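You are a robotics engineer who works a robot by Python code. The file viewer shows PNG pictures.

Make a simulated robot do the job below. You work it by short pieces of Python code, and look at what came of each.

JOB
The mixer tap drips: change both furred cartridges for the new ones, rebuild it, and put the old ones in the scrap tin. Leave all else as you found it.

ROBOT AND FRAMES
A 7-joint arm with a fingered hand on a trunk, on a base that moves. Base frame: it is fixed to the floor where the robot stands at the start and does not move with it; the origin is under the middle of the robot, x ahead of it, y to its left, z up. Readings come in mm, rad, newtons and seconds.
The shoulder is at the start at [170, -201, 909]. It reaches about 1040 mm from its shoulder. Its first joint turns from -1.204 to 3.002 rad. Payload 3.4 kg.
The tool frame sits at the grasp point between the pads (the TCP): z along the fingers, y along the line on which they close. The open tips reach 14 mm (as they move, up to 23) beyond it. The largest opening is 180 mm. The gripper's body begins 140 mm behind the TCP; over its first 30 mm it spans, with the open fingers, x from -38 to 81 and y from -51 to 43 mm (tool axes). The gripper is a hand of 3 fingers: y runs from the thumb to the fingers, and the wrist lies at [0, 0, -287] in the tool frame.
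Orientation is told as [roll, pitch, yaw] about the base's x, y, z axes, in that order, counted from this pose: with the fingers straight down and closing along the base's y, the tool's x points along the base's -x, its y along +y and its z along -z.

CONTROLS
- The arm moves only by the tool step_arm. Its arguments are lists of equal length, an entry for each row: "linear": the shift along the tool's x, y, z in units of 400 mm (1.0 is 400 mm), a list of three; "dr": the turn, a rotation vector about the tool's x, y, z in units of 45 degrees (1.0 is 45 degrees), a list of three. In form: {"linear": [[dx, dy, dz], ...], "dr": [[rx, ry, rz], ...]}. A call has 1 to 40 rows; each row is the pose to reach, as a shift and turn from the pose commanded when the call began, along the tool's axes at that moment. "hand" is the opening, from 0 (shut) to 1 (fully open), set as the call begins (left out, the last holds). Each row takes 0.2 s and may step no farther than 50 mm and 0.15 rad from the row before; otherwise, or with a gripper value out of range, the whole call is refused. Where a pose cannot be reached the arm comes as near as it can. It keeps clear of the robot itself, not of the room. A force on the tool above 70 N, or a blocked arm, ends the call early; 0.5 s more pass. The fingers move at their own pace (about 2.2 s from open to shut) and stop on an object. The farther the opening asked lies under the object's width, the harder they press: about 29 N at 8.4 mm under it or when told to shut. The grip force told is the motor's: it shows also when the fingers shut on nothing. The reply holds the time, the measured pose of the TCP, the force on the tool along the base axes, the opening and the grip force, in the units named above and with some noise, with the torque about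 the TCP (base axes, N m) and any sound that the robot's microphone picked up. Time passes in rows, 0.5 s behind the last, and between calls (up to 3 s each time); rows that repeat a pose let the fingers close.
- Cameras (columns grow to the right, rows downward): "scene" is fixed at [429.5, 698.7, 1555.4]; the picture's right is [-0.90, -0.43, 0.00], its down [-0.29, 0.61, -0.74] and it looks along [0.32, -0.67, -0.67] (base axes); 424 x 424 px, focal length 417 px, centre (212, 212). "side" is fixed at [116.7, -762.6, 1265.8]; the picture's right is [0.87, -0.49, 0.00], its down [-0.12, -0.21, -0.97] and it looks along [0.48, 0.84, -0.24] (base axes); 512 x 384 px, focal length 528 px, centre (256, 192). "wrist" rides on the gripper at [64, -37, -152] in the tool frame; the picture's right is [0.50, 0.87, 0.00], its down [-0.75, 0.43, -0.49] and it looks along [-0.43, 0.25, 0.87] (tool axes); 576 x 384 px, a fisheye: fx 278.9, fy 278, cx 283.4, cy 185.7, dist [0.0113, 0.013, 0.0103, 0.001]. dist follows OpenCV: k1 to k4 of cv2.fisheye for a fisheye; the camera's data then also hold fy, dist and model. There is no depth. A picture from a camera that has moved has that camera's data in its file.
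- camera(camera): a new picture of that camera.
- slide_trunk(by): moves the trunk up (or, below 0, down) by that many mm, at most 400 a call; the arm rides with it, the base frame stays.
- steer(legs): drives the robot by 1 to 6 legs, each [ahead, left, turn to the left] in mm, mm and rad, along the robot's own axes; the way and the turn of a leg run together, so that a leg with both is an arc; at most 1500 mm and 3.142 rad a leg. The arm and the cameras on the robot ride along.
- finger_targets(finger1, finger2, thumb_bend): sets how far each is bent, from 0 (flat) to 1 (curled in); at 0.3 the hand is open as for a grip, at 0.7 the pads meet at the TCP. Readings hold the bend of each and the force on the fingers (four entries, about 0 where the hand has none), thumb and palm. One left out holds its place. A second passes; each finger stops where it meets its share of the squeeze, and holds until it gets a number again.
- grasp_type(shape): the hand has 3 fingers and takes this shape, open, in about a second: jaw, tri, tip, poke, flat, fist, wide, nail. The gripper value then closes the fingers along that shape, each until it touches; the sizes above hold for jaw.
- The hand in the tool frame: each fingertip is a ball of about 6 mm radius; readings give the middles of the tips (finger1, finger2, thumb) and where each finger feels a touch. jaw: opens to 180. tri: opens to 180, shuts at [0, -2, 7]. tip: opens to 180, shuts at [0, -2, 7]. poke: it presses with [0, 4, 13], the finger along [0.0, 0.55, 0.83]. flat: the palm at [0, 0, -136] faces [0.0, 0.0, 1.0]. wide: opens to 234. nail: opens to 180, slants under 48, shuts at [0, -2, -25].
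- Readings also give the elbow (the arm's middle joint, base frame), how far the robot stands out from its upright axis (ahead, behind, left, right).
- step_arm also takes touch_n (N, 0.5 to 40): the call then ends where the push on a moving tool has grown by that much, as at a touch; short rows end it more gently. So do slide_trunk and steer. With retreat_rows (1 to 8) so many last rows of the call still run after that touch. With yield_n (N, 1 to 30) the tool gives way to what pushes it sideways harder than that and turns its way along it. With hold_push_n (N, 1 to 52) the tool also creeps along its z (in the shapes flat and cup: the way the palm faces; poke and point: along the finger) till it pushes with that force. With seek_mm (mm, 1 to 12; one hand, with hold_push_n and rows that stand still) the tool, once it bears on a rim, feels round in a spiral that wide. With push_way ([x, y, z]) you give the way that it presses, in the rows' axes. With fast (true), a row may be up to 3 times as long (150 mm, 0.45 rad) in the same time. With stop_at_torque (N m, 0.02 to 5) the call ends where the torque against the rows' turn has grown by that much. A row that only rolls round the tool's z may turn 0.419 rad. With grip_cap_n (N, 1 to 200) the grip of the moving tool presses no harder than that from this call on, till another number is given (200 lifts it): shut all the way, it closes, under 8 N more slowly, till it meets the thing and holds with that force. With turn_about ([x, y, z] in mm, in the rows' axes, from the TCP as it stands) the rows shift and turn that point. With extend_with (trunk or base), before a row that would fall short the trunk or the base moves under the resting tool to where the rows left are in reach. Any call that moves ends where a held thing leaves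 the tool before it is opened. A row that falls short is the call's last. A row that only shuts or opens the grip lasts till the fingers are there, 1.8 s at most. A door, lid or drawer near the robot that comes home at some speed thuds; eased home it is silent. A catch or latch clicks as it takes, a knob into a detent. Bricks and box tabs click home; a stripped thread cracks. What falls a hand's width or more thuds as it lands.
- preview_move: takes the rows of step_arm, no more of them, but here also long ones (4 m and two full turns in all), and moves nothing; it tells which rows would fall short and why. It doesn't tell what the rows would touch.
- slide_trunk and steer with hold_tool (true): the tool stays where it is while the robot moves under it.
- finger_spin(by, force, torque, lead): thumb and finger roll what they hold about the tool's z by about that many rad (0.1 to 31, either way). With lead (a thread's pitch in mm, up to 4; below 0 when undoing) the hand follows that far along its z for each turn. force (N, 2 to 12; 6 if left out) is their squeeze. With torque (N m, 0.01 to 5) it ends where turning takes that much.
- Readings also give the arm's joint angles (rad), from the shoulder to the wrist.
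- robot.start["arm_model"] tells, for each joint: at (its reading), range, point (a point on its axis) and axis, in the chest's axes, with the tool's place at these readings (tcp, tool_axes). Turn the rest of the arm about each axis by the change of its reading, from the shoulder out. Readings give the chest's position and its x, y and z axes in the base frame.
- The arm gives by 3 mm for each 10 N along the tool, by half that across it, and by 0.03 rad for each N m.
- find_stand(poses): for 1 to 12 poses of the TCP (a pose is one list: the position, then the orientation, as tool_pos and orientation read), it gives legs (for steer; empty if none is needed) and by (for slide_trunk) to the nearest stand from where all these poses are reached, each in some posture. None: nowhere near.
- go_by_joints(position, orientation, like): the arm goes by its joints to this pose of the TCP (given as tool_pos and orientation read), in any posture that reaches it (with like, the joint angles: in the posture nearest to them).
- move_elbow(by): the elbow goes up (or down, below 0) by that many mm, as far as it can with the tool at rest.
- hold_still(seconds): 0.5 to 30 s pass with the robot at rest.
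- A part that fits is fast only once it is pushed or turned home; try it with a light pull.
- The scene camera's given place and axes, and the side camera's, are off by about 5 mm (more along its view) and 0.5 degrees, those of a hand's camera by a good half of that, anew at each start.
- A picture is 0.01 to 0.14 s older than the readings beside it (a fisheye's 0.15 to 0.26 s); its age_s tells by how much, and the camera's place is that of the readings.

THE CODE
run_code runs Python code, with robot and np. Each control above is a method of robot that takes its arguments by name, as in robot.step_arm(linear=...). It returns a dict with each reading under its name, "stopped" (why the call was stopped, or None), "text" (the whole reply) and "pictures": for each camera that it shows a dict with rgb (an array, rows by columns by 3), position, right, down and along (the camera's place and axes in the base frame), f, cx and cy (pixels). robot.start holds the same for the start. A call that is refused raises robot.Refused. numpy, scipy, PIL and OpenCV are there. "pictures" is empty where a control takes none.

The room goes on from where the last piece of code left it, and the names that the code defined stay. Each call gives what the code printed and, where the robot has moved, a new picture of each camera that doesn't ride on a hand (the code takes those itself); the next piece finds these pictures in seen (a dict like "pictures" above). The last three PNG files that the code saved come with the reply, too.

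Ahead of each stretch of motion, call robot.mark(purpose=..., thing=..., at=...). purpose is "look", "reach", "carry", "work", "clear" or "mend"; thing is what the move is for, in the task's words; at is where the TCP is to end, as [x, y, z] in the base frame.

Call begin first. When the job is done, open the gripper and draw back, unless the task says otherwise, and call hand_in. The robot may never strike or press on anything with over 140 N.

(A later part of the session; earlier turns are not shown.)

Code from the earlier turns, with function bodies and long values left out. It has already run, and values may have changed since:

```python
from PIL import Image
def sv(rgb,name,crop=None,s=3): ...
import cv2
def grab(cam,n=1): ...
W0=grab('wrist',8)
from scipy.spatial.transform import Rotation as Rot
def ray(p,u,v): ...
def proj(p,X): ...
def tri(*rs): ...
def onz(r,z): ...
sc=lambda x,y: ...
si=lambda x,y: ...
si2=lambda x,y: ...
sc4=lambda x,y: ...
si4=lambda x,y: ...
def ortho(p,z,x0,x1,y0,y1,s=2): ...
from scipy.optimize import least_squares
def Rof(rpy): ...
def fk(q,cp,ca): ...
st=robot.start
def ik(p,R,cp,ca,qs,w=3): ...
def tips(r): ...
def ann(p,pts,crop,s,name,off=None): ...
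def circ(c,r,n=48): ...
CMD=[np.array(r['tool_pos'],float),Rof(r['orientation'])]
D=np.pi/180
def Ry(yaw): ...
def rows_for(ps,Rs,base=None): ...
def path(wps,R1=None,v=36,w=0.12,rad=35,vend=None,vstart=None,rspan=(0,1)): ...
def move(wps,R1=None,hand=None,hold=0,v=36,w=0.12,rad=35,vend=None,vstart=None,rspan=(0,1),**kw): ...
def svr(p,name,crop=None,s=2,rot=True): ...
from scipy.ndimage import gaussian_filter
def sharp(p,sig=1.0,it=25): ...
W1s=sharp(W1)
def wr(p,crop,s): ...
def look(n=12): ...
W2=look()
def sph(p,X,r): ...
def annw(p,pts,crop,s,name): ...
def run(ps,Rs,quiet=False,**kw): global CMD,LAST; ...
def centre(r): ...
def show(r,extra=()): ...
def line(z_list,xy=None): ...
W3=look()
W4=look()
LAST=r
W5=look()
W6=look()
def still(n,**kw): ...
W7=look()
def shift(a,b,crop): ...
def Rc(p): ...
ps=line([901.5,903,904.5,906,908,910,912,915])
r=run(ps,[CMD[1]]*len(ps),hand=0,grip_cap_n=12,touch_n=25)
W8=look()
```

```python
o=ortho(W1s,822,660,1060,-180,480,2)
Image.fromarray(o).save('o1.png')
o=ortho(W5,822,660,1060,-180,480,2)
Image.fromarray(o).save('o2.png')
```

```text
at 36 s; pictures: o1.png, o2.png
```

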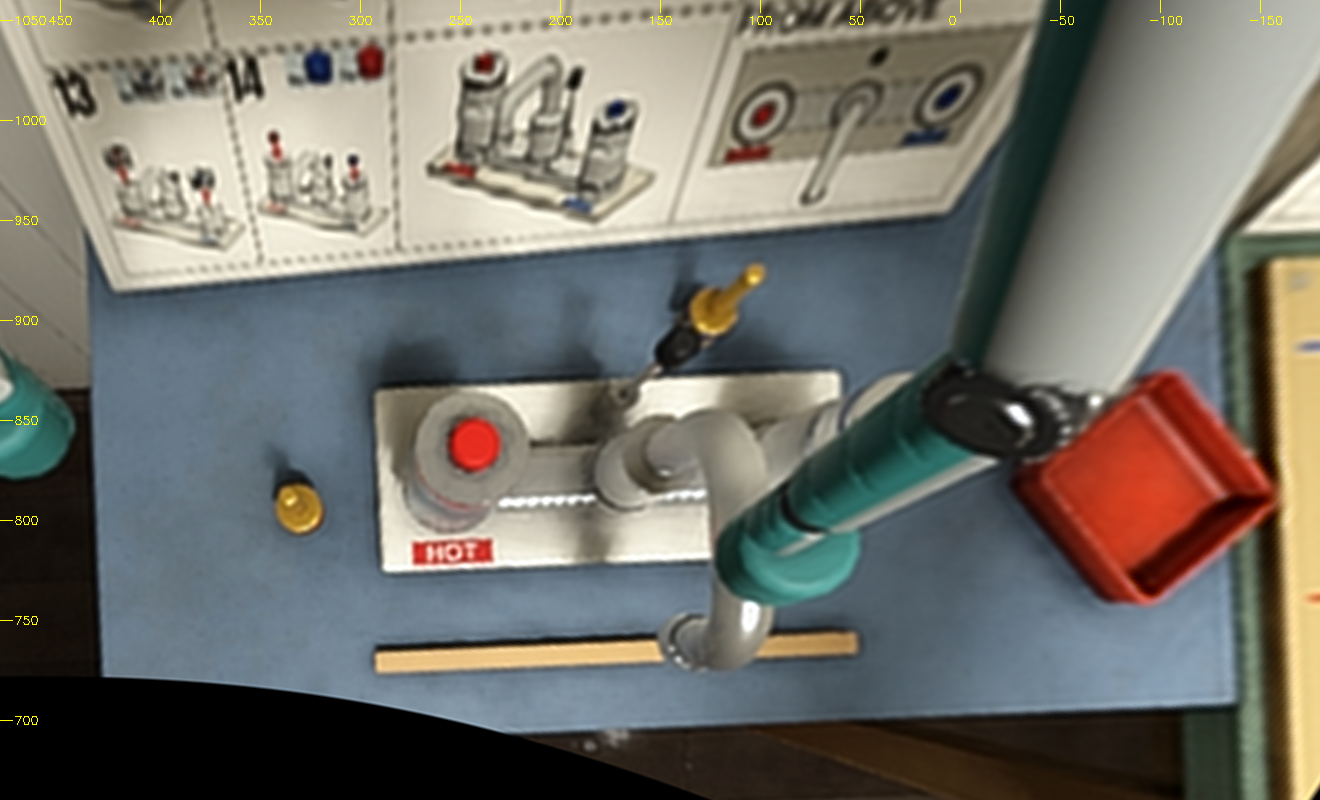

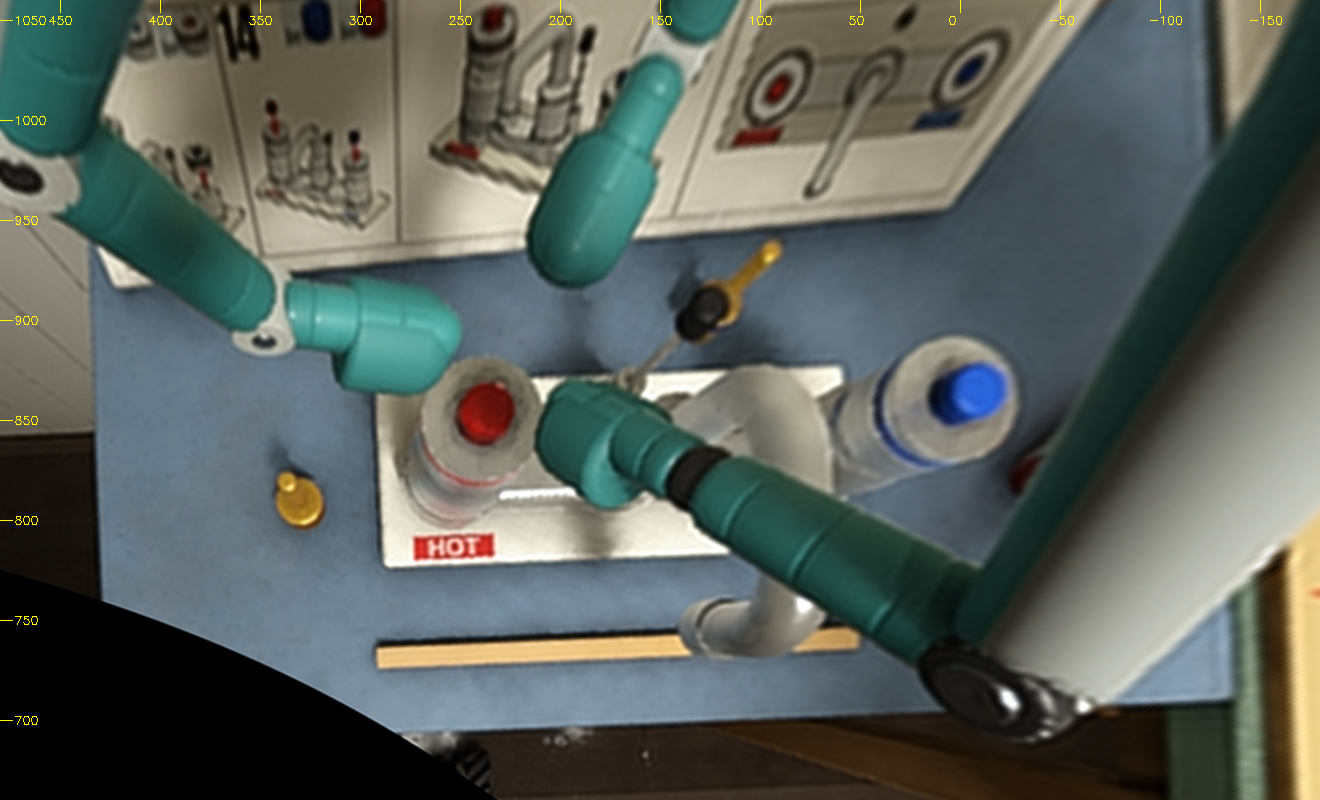

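```python
LOG=[]
def run(ps,Rs,quiet=False,**kw):
    global LAST,CMD
    kw={k:x for k,x in kw.items() if x is not None}
    r=robot.step_arm(**rows_for(ps,Rs),**kw); LAST=r
    m=np.array(r['tool_pos'],float); F=np.array(r.get('mean force',r['ft_force']))
    special=any(k in kw for k in('hold_push_n','yield_n'))
    est=ps[-1].copy(); r['err']=np.round(m-est,1).tolist()
    if r['stopped'] is None and not special:
        if np.linalg.norm(F)<2.5: est=est+0.35*(m-est)
    else:
        est[2]=m[2]-0.3*F[2]
        if 'seek_mm' in kw or 'yield_n' in kw or np.linalg.norm(ps[-1][:2]-ps[0][:2])>2: est[:2]=m[:2]-0.15*F[:2]
    CMD=[est,Rs[-1] if (r['stopped'] is None or np.allclose(Rs[-1],CMD[1],atol=2e-3)) else Rof(r['orientation'])]
    LOG.append(r)
    if not quiet: show(r)
    return r
def show(r,extra=()):
    c,ct,d=centre(r)
    print(f"t={r['t']} pos={r['tool_pos']} ori={r['orientation']} F={r.get('mean force',r['ft_force'])} Tq={r['torque']} w={r['width']} grip={r['grip_force']} ff={[r['finger forces'][i] for i in (0,1,4)]} ctr={c.round(1)} ctrT={ct.round(1)} d={d:.1f} STOP:{(r['stopped'] or '')[:110]}")
    known=set(st.keys())|{'mean force'}
    ex={k:r[k] for k in r if (k not in known and not k.startswith('joints allow') and not k.startswith('stopped')) or k in extra}
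    if ex: print('     ',ex)
def down(z_end,step=1.0,touch=2.5,xy=None,**kw):
    z0=CMD[0][2]; n=max(1,int(np.ceil((z0-z_end)/step))); ps=line(np.linspace(z0,z_end,n+1)[1:],xy)
    return run(ps,[CMD[1]]*len(ps),touch_n=touch,**kw)
YH=Ry(-58); YC=Ry(2.5)
CMD[1]=Rof([0.003,0.003,-1.012]); CMD[0]=np.array([815.1,255.9,914.6])
PL={'capH':np.array([718.,398.])}
robot.mark(purpose='carry',thing='red cap',at=[718,398,807])
r=move([[815.1,255.9,940],[718,398,900],[718,398,814]],YH,v=34,rad=30,vend=5)
r=down(801)
W9=look(); svr(W9,'w.png',(190,90,380,280),5)
```

```text
t=38.9 pos=[718.6, 398.1, 813.8] ori=[0.002, 0.002, -1.012] F=[0.5, 0.2, 0.1] Tq=[0.0, 0.0, 0.01] w=14.0 grip=8.3 ff=[7.2, 8.1, 5.5] ctr=[721.2 398.1 839. ] ctrT=[ -1.3   2.2 -25.2] d=13.7 STOP:
      {'touch': [[6.7, 5.1, -23.4], [-8.9, 6.5, -23.9], [0.1, -6.6, -26.9]], 'err': [0.6, 0.1, -0.2]}
t=41.2 pos=[718.4, 397.9, 806.3] ori=[0.0, -0.004, -1.012] F=[0.0, 0.0, 1.3] Tq=[0.04, -0.03, 0.01] w=13.9 grip=10.4 ff=[9.4, 10.7, 6.7] ctr=[719.8 397.7 832.1] ctrT=[ -1.    1.1 -25.8] d=13.9 STOP:stopped in row 9: the force on the tool changed by as much as was asked; the commanded pose now lies on the ro
      {'touch': [[8.2, 4.5, -22.8], [-9.3, 6.1, -22.2], [0.1, -8.3, -26.6]], 'err': [0.2, -0.1, 5.3]}
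at 41 s; pictures: scene, side, w.png
```

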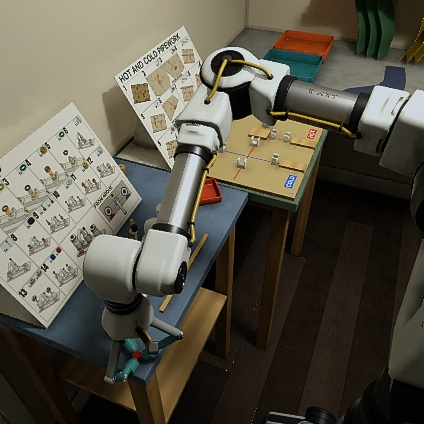

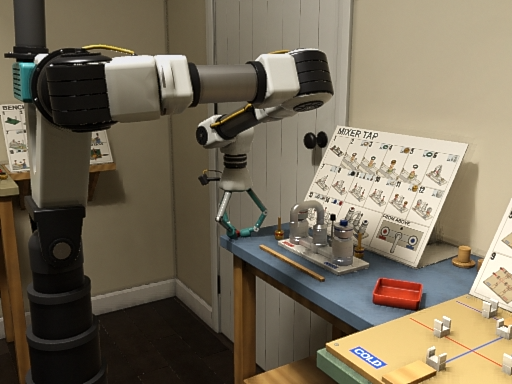

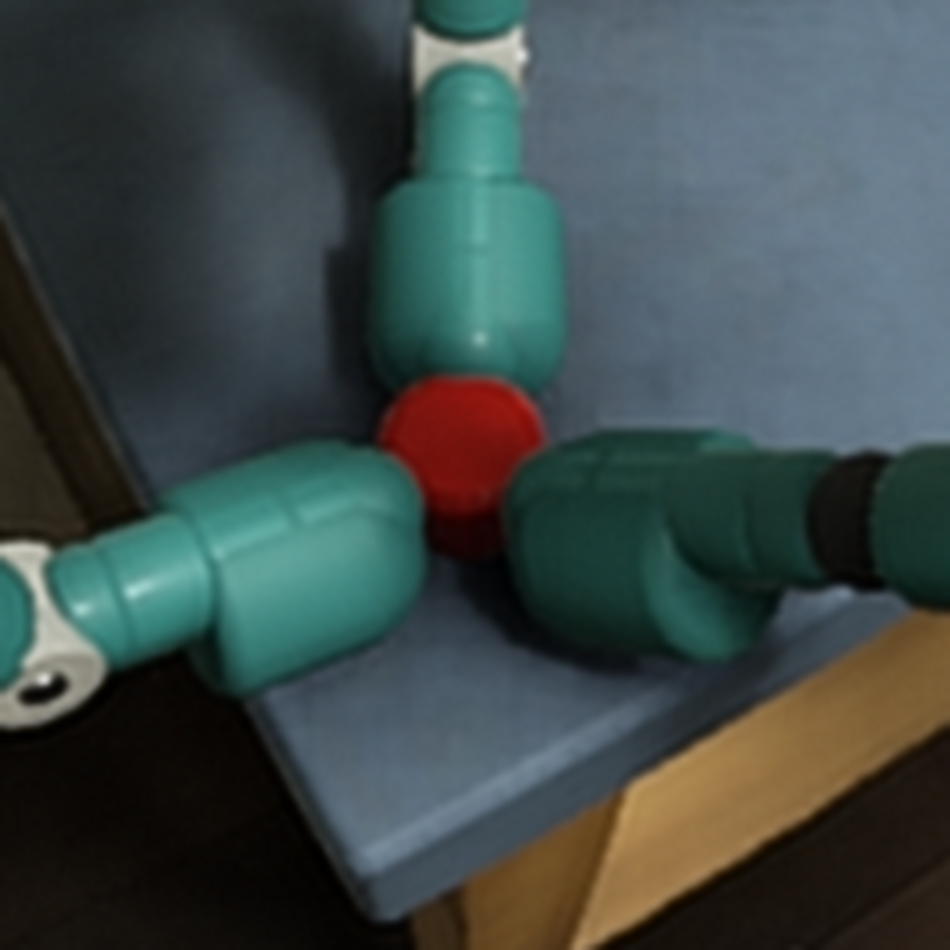

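```python
PL['capH_cmd']=CMD[0].copy()
robot.mark(purpose='clear',thing='red cap',at=[718,398,807])
r=still(2,hand=26/180,quiet=True); show(r)
WcapH=look(); svr(WcapH,'a.png',(220,130,350,250),7)
robot.mark(purpose='reach',thing='blue cap of the cold handle',at=[822,101,925])
p=CMD[0]
r=move([[p[0],p[1],900],[790,250,975],[822,101,975],[822,101,925]],YC,v=40,rad=45,rspan=(0.15,0.88))
W10=look(); svr(W10,'b.png',(190,90,380,280),5)
```

```text
t=42.6 pos=[718.4, 397.8, 806.2] ori=[0.0, -0.004, -1.012] F=[0.16, -0.07, 0.44] Tq=[-0.01, -0.01, 0.0] w=25.5 grip=0.1 ff=[0.0, 0.0, 0.0] ctr=[718.9 398.3 831.2] ctrT=[  0.1   0.6 -25. ] d=27.1 STOP:
      {'err': [0.2, -0.2, 0.3]}
t=46.1 pos=[821.0, 101.0, 926.9] ori=[-0.003, -0.002, 0.042] F=[0.3, -0.4, 0.0] Tq=[-0.02, 0.0, 0.0] w=25.4 grip=0.0 ff=[0.0, 0.1, 0.0] ctr=[821.5 101.4 951.9] ctrT=[ -0.5   0.3 -25. ] d=26.4 STOP:
      {'err': [-1.0, 0.0, 1.9]}
at 46 s; pictures: scene, side, a.png, b.png
```

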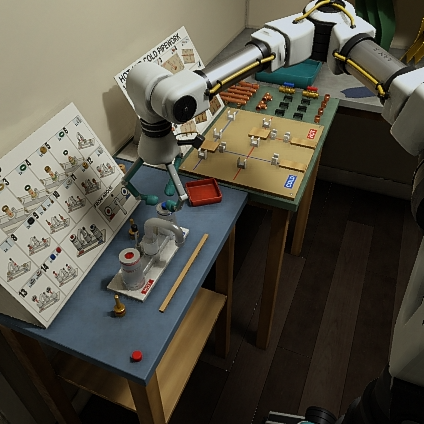

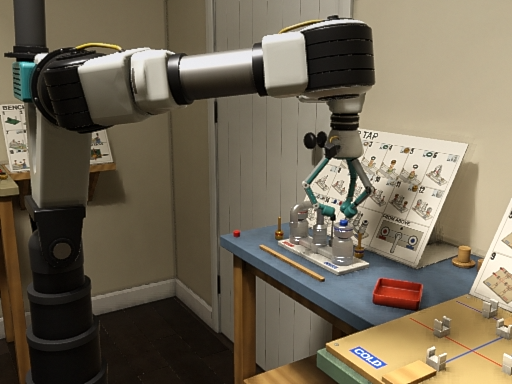

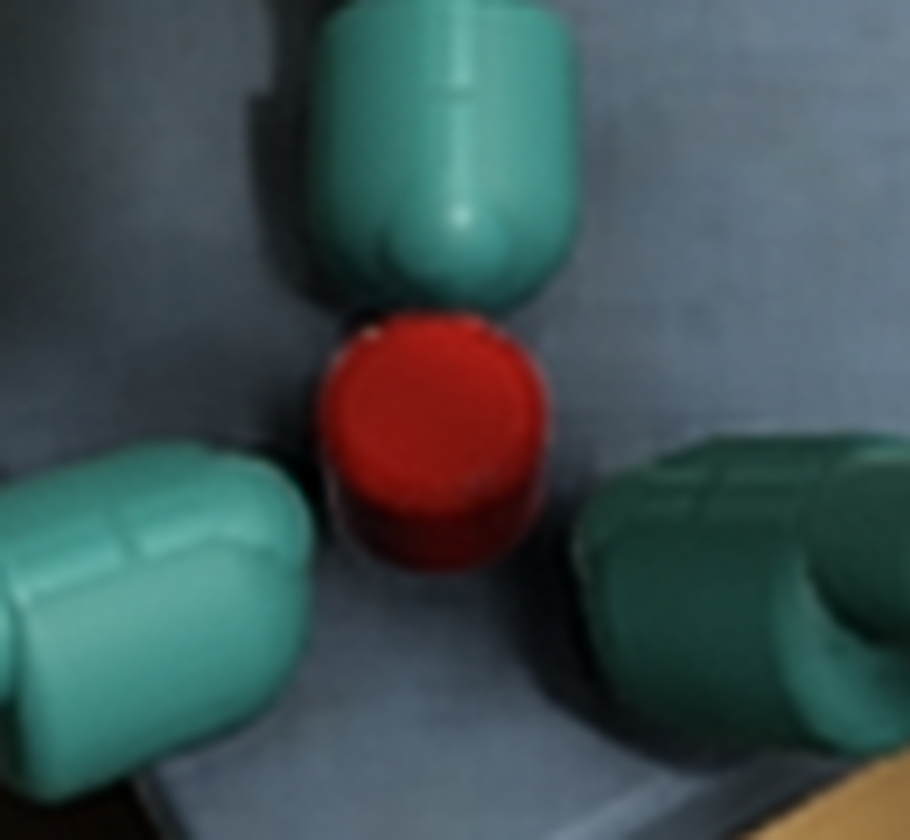

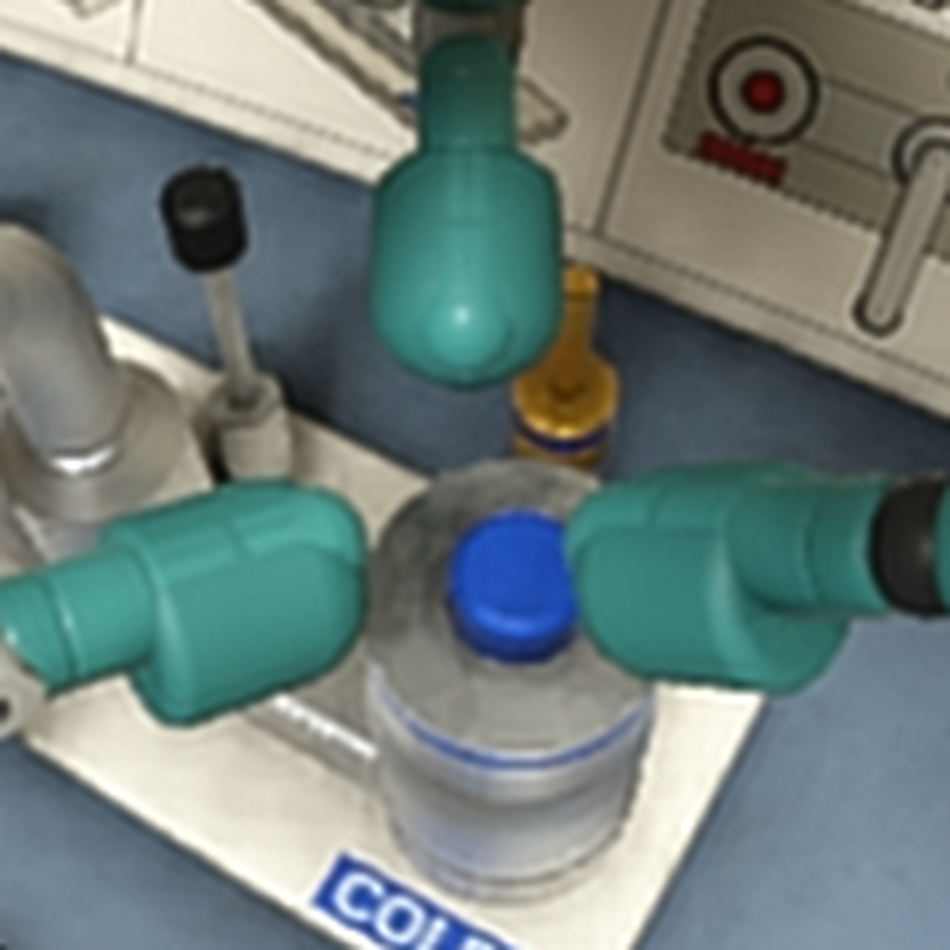

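```python
from scipy.ndimage import map_coordinates
def samp(p,X):
    uv=proj(p,X); off=0 if p.get('model')=='fisheye' else 0.5
    return np.stack([map_coordinates(p['rgb'][...,k],[uv[...,1]-off,uv[...,0]-off],order=3,mode='nearest') for k in range(3)],-1)
def camdir(p,c):
    d=np.array(c[:2])-p['position'][:2]; return np.arctan2(d[1],d[0])
def fitc(p,c,z,r,arcs=((-180,180),),band=2.0,fixr=False,it=3,chan=None,sign=0):
    # arcs in degrees; 0 = far side from the camera, + = left in the upright picture
    c=np.array(c[:2],float); a0=camdir(p,c)
    an=np.concatenate([np.arange(a,b,4) for a,b in arcs])*D+a0; u=np.stack([np.cos(an),np.sin(an)],1)
    for k in range(it):
        rr=r+np.arange(-band,band+.01,0.1)
        X=np.concatenate([c+u[:,None,:]*rr[None,:,None],np.full((len(an),len(rr),1),z)],-1)
        I=samp(p,X)
        if chan is not None: G=np.gradient(I@np.array(chan),axis=1); G=G*sign if sign else np.abs(G)
        else: G=np.linalg.norm(np.gradient(I,axis=1),axis=-1)
        G=gaussian_filter(G,(0.7,2)); j=G.argmax(1); ok=(j>0)&(j<len(rr)-1); E=(c+u*rr[j][:,None])[ok]
        if fixr: s=least_squares(lambda x: np.linalg.norm(E-x,axis=1)-r,c,loss='cauchy',f_scale=0.25); c=s.x
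        else: s=least_squares(lambda x: np.linalg.norm(E-x[:2],axis=1)-x[2],np.r_[c,r],loss='cauchy',f_scale=0.25); c=s.x[:2]; r=s.x[2]
        band=max(1.0,band*0.7)
    return c,round(float(r),2),round(float(np.median(np.abs(s.fun))),2),int(ok.sum())
far=((-80,80),)
for n,p in [('W1',W1s),('W2',W2),('W3',W3),('W5',W5),('W6',W6)]:
    print(n,fitc(p,[814.5,257],928,8.6,((-90,90),),chan=[1,-1,0],sign=-1), fitc(p,[814.5,257],919,20.5,((-60,-25),(25,60),(150,210)),band=1.5))
print('cap on table',fitc(WcapH,[719,398],833,8.6,((-90,90),),chan=[1,-1,0],sign=-1),WcapH['r']['tool_pos'])
c10=wr(W10,(190,90,380,280),5); x=onz(c10(520,572),928); print(x)
f=fitc(W10,x,928,8.7,((-40,90),),chan=[-1,0,1],sign=-1); print(f)
annw(W10,[circ([*f[0],928],f[1]),circ([*f[0],919],20.5),circ([*f[0],917],20.5)],(220,110,340,220),8,'a.png')
annw(W6,[circ([814.6,257,928],8.7),circ([814.6,257,919],20.5),circ([814.6,257,917],20.5)],(230,130,350,240),8,'b.png')
```

```text
W1 (array([814.41, 256.6 ]), 8.67, 0.01, 45) (array([814.87, 256.34]), 20.4, 0.1, 33)
W2 (array([815.32, 256.62]), 8.24, 0.09, 45) (array([815.08, 256.9 ]), 20.64, 0.13, 32)
W3 (array([814.7 , 256.83]), 8.32, 0.01, 45) (array([814.48, 256.98]), 20.72, 0.09, 33)
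W5 (array([816.02, 256.29]), 8.4, 0.01, 45) (array([816.14, 256.67]), 20.74, 0.09, 32)
W6 (array([815.18, 256.13]), 8.32, 0.03, 45) (array([814.25, 256.5 ]), 21.42, 0.06, 31)
cap on table (array([717.73, 400.67]), 8.33, 0.09, 45) [718.4, 397.8, 806.2]
[818.59  95.8  928.  ]
(array([818.57,  95.73]), 8.21, 0.09, 33)
at 46 s; pictures: a.png, b.png
```

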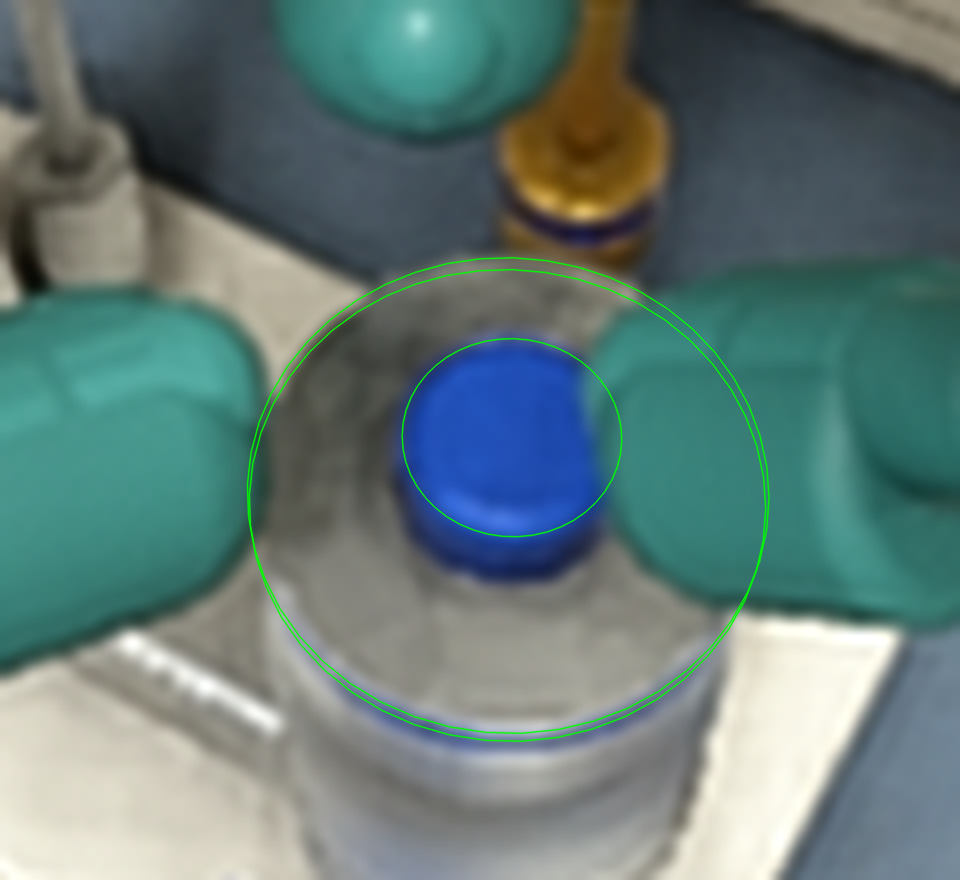

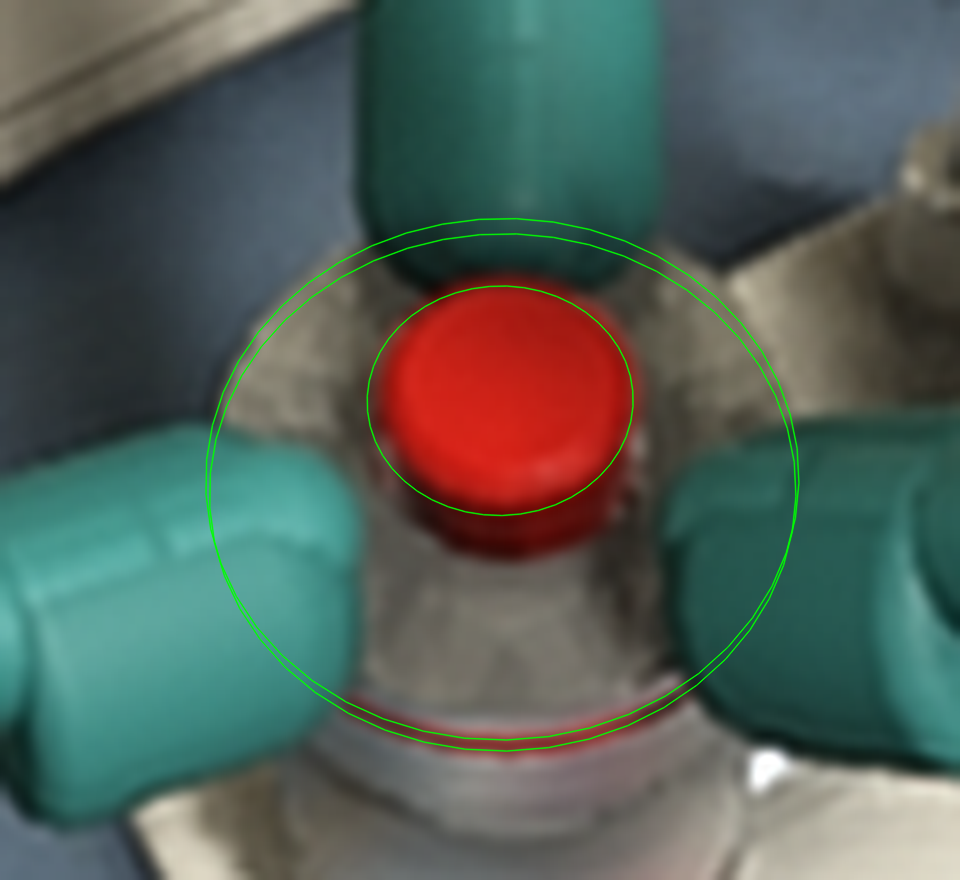

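```python
HOT=np.array([816.0,256.1]); COLD=np.array([819.4,96.2])
robot.mark(purpose='reach',thing='blue cap of the cold handle',at=[819.4,96.2,901])
r=move([[*COLD,916],[*COLD,905]],v=6,vend=2,rad=8,hand=24/180)
r=down(897)
if abs(LAST['tool_pos'][2]-901.2)<2:
    r=still(7,hand=0.0,grip_cap_n=9,hold_push_n=3)
    W11=look(); svr(W11,'a.png',(210,110,360,260),6)
```

```text
t=47.5 pos=[820.1, 96.3, 903.8] ori=[-0.003, -0.002, 0.042] F=[-0.7, -0.1, 0.7] Tq=[0.01, 0.02, 0.01] w=24.1 grip=0.0 ff=[0.1, 0.0, 0.0] ctr=[820.6  97.5 928.8] ctrT=[ -0.6   1.1 -25. ] d=24.9 STOP:
      {'err': [0.7, 0.1, -1.2]}
t=49.2 pos=[818.4, 95.8, 902.9] ori=[-0.003, -0.002, 0.042] F=[-1.4, 0.6, 1.5] Tq=[-0.03, -0.02, 0.0] w=24.1 grip=0.1 ff=[0.1, 0.0, 1.7] ctr=[818.9  97.  927.9] ctrT=[ -0.6   1.1 -25. ] d=24.9 STOP:stopped in row 6: the force on the tool changed by as much as was asked; the commanded pose now lies on the ro
      {'touch': [None, None, [-0.3, -17.0, -17.7]], 'err': [-1.2, -0.4, 5.9]}
t=51.2 pos=[818.4, 95.5, 902.5] ori=[-0.001, -0.003, 0.042] F=[-0.03, -1.87, 2.37] Tq=[0.04, 0.0, 0.01] w=13.4 grip=9.5 ff=[6.2, 7.7, 11.1] ctr=[822.4  95.9 927.7] ctrT=[ -4.1   0.2 -25.2] d=13.5 STOP:
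      {'touch': [[3.6, 2.5, -23.9], [-11.0, 5.0, -23.7], [0.0, -8.3, -24.0]], 'err': [-1.2, -0.7, 0.1]}
at 51 s; pictures: scene, side, a.png
```

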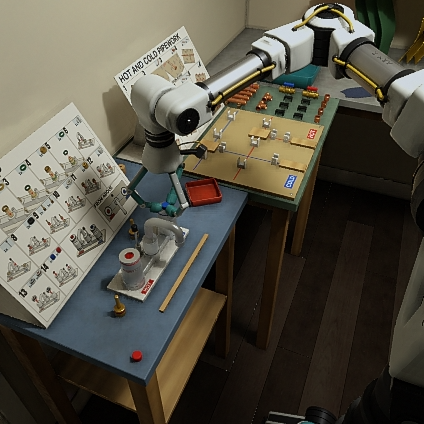

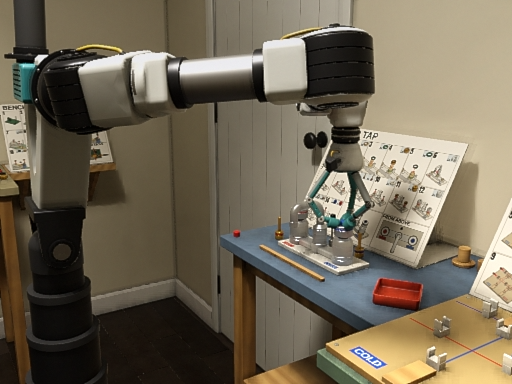

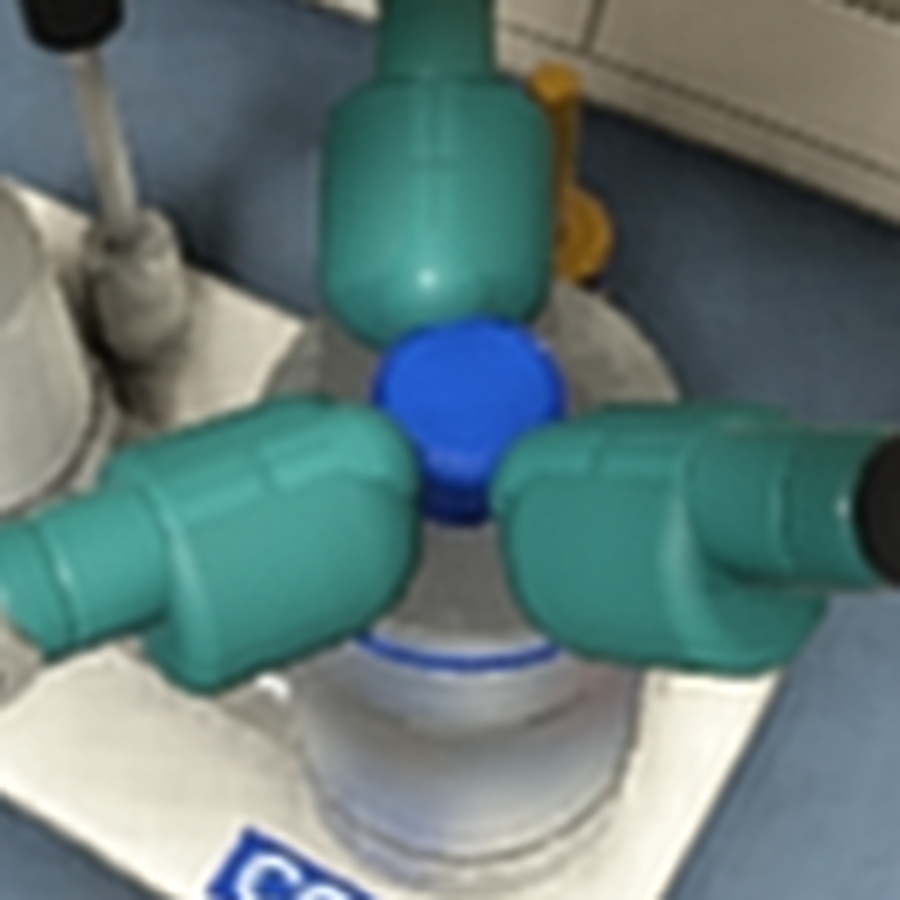

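```python
print(fitc(W11,COLD,928,8.3,((-85,-30),(40,85)),chan=[-1,0,1],sign=-1), W11['position'])
robot.mark(purpose='work',thing='pull off the blue cap',at=[820,96,915])
ps=line([903,904.5,906,908,910,913,916],[820.3,96.0])
r=run(ps,[CMD[1]]*len(ps),hand=0,touch_n=25)
W12=look(); svr(W12,'a.png',(210,110,360,260),6)
```

```text
(array([818.43,  95.46]), 8.39, 0.05, 26) [ 753.6   56.1 1053.6]
t=53.1 pos=[818.2, 95.9, 914.0] ori=[-0.001, -0.003, 0.042] F=[0.3, -0.1, 0.3] Tq=[-0.03, 0.0, 0.0] w=13.0 grip=6.4 ff=[4.0, 6.3, 6.6] ctr=[822.4  95.2 939.5] ctrT=[ -4.3  -0.9 -25.5] d=14.7 STOP:
      {'touch': [[3.7, 2.1, -25.4], [-11.3, 5.0, -25.2], [-0.5, -9.2, -25.3]], 'heard': 'pop', 'err': [-2.1, -0.1, -2.0]}
at 53 s; pictures: scene, side, a.png
```

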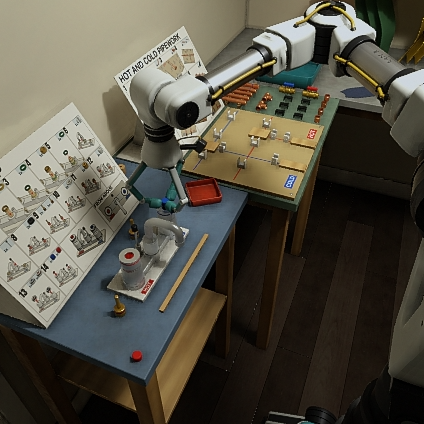

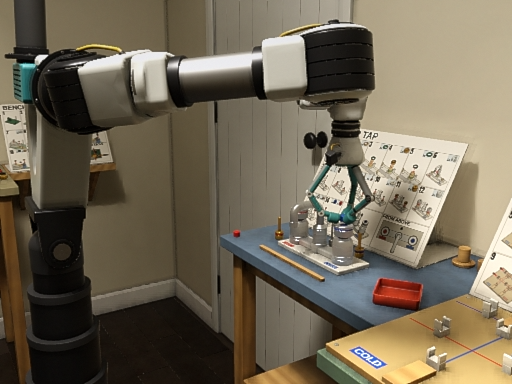

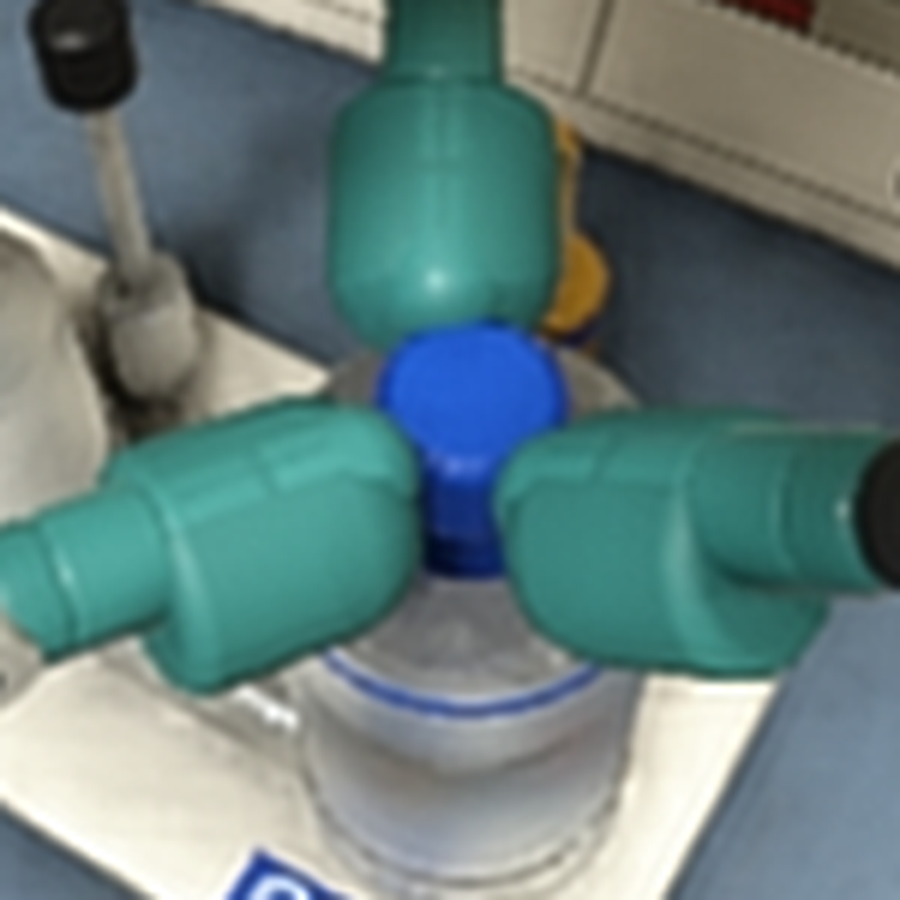

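```python
robot.mark(purpose='carry',thing='blue cap',at=[736,-28,807])
p=CMD[0]
r=move([[p[0],p[1],936],[736,-28,922],[736,-28,813]],YC,v=32,rad=35,vend=5)
r=down(801)
PL['capC_cmd']=CMD[0].copy()
if r['stopped'] and abs(r['tool_pos'][2]-806.5)<3 and r['width']>10:
    robot.mark(purpose='clear',thing='blue cap',at=[736,-28,807])
    r=still(2,hand=27/180)
WcapC=look(); svr(WcapC,'a.png',(190,90,380,280),5)
```

```text
t=56.0 pos=[735.9, -27.8, 814.1] ori=[-0.006, 0.002, 0.043] F=[0.8, 0.8, 1.1] Tq=[0.02, 0.0, 0.01] w=13.7 grip=6.3 ff=[3.5, 6.7, 6.9] ctr=[740.2 -28.3 839.6] ctrT=[ -4.3  -0.9 -25.5] d=14.7 STOP:
      {'touch': [[2.0, 2.4, -24.5], [-11.6, 4.8, -25.1], [-0.7, -9.0, -24.5]], 'err': [-0.1, 0.2, 1.1]}
t=58.6 pos=[735.4, -30.0, 805.8] ori=[-0.007, 0.003, 0.041] F=[-1.1, 0.5, 0.5] Tq=[-0.03, -0.03, 0.0] w=13.7 grip=9.2 ff=[5.2, 9.1, 9.1] ctr=[740.5 -30.4 831.2] ctrT=[ -5.   -0.8 -25.4] d=15.5 STOP:stopped in row 11: the force on the tool changed by as much as was asked; the commanded pose now lies on the r
      {'touch': [[3.3, 3.2, -24.0], [-12.5, 4.7, -23.1], [-0.7, -8.3, -25.5]], 'err': [-0.6, -2.1, 4.8]}
t=60.0 pos=[735.0, -30.4, 805.8] ori=[-0.004, 0.002, 0.043] F=[-0.04, 0.03, 0.82] Tq=[0.04, 0.02, 0.01] w=27.2 grip=0.1 ff=[0.0, 0.0, 0.0] ctr=[736.  -30.3 830.7] ctrT=[ -1.   -0.1 -24.9] d=28.7 STOP:
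      {'err': [-1.0, -2.5, 0.1]}
at 60 s; pictures: scene, side, a.png
```

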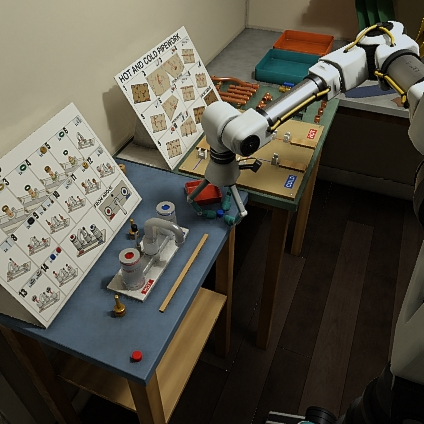

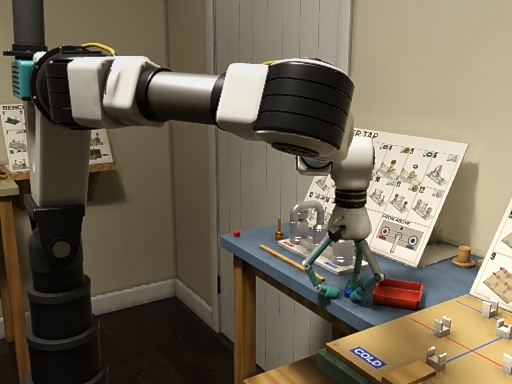

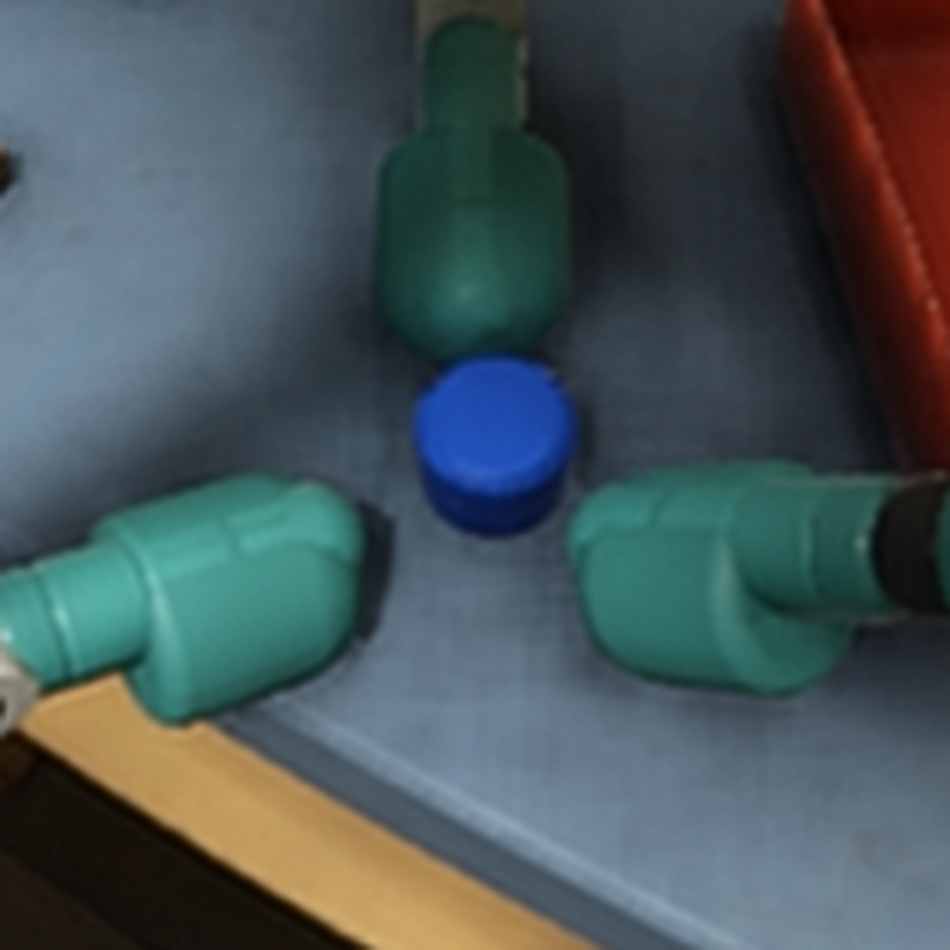

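```python
def shape(s):
    global LAST
    r=robot.grasp_type(shape=s); LAST=r; return r
robot.mark(purpose='reach',thing='cold handle',at=[819.6,96.2,916])
p=CMD[0]
r=move([[p[0],p[1],900],[815,85,982]],YC,v=40,rad=50,vend=14)
r=shape('tip')
r=move([[*COLD,965],[*COLD,945]],YC,hand=56/180,v=6,vstart=3,vend=4,rad=10)
W13=look(); svr(W13,'a.png',(190,70,380,260),5)
print(fitc(W13,COLD,919,20.5,((-70,70),(150,210)),band=2.5))
```

```text
t=62.3 pos=[814.9, 86.9, 983.3] ori=[-0.006, 0.004, 0.039] F=[-0.5, 1.0, -0.7] Tq=[-0.02, 0.02, -0.02] w=27.1 grip=0.1 ff=[0.0, 0.0, 0.1] ctr=[ 815.    86.4 1008.2] ctrT=[  0.   -0.6 -24.9] d=27.6 STOP:
      {'err': [-0.1, 1.9, 1.3]}
t=65.1 pos=[820.0, 94.8, 944.5] ori=[-0.004, 0.003, 0.042] F=[-1.1, -0.4, -0.6] Tq=[-0.01, -0.01, -0.02] w=58.9 grip=5.2 ff=[0.0, 0.0, 0.0] ctr=[820.8  96.7 936.4] ctrT=[-0.9  1.9  8.1] d=61.1 STOP:
      {'err': [0.6, -1.4, -0.5]}
(array([820.31,  95.86]), 20.85, 0.1, 50)
at 65 s; pictures: scene, side, a.png
```

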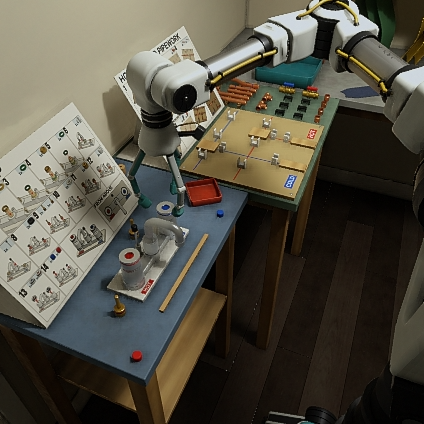

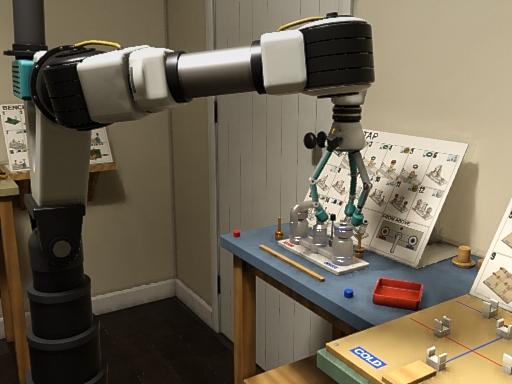

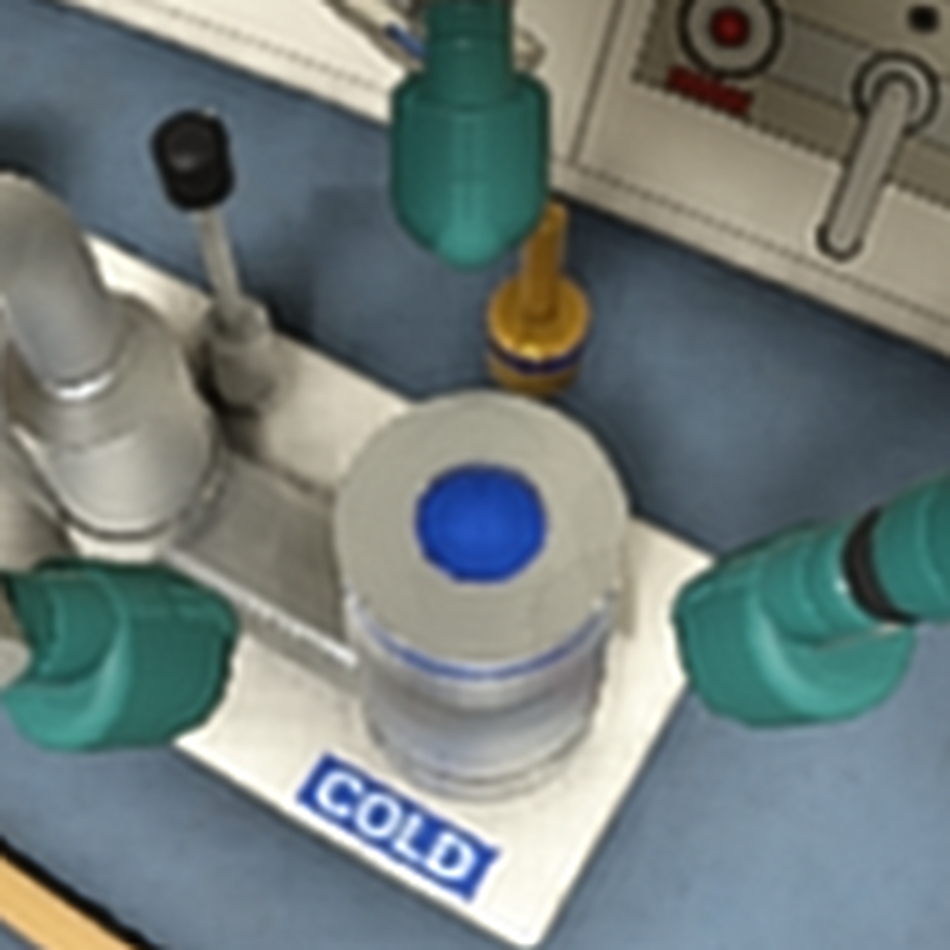

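```python
print(fitc(W13,COLD,920,9,((-180,180),),chan=[-1,0,1],sign=-1))
COLD=np.array([820.3,96.2])
r=move([[*COLD,916]],v=9,vstart=5,vend=3,quiet=True)
r=still(4,hand=0,grip_cap_n=22); print(r['fingertips'])
W14=look(); svr(W14,'a.png',(190,70,380,260),5)
```

```text
(array([820.07,  95.76]), 8.84, 0.09, 85)
t=68.4 pos=[820.6, 95.6, 914.5] ori=[-0.004, 0.002, 0.041] F=[-0.6, -0.25, 0.05] Tq=[0.03, 0.02, 0.01] w=39.2 grip=20.7 ff=[13.4, 13.8, 14.2] ctr=[824.9  95.1 908.1] ctrT=[-4.3 -0.7  6.4] d=37.0 STOP:
      {'touch': [[15.1, 9.6, 7.0], [-20.3, 11.9, 5.2], [-0.7, -21.6, 5.4]], 'err': [0.1, -0.5, -1.6]}
[[17.7, 10.1, 7.0], [-24.1, 13.8, 5.7], [0.5, -24.7, 6.6]]
at 68 s; pictures: scene, side, a.png
```

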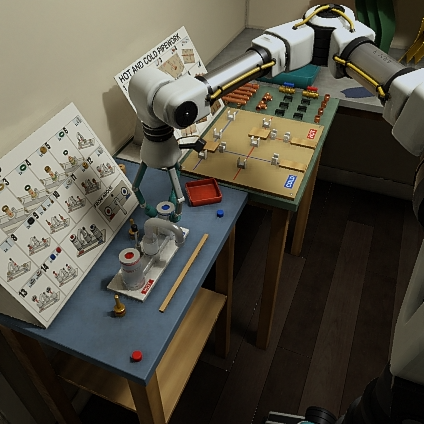

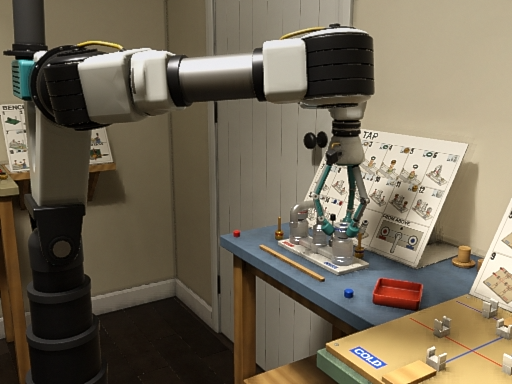

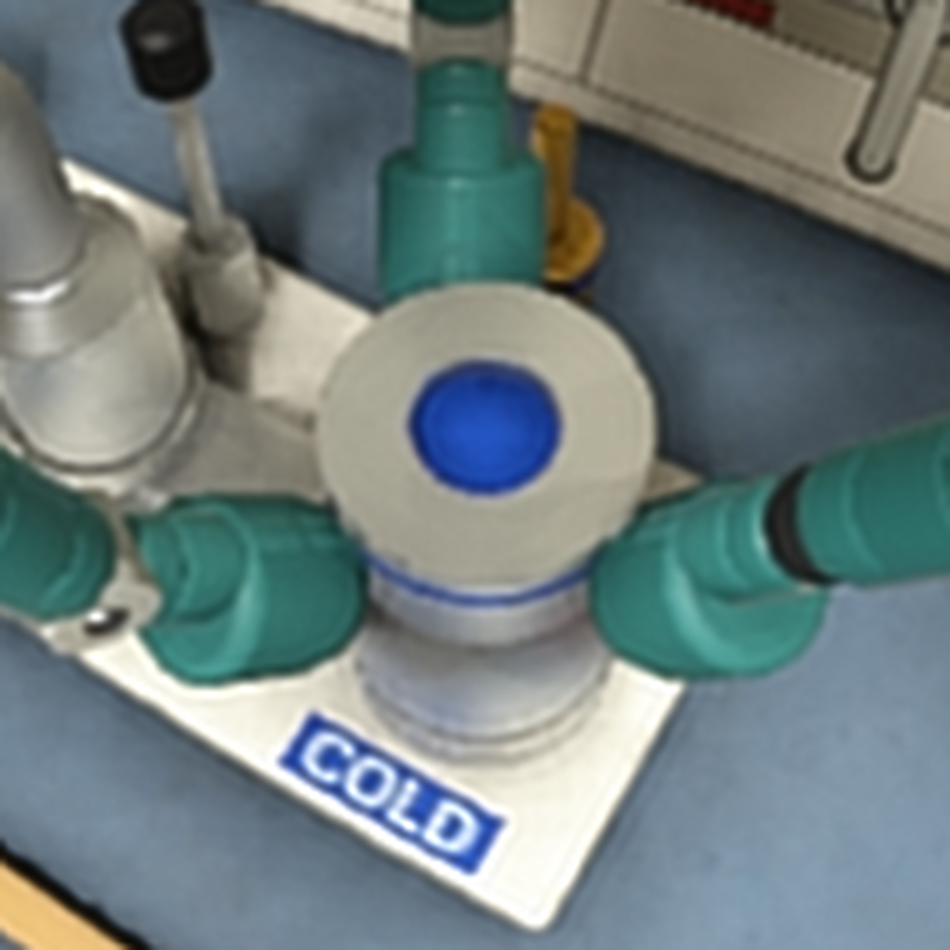

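```python
robot.mark(purpose='work',thing='pull off the cold handle',at=[820.5,96,942])
ps=line([917,918.5,920,922,924,927,931,936,942])
r=run(ps,[CMD[1]]*len(ps),hand=0,touch_n=30); print(r['fingertips'])
W15=look(); svr(W15,'a.png',(190,70,380,260),5)
D15=grab('side',4); ann(D15,[],(305,185,385,275),10,'b.png')
```

```text
t=70.9 pos=[821.6, 96.9, 943.8] ori=[-0.006, 0.001, 0.042] F=[-0.2, 0.7, -0.7] Tq=[-0.02, 0.03, 0.01] w=40.0 grip=19.1 ff=[12.0, 16.5, 14.9] ctr=[826.6  96.1 937.3] ctrT=[-5.  -1.   6.5] d=36.7 STOP:
      {'touch': [[12.2, 10.6, 6.0], [-23.5, 11.6, 6.3], [-1.2, -20.2, 4.5]], 'heard': 'pop', 'err': [1.1, 1.0, 1.8]}
[[15.9, 11.6, 5.9], [-25.0, 12.9, 6.9], [0.5, -24.7, 6.6]]
at 71 s; pictures: scene, side, a.png, b.png
```

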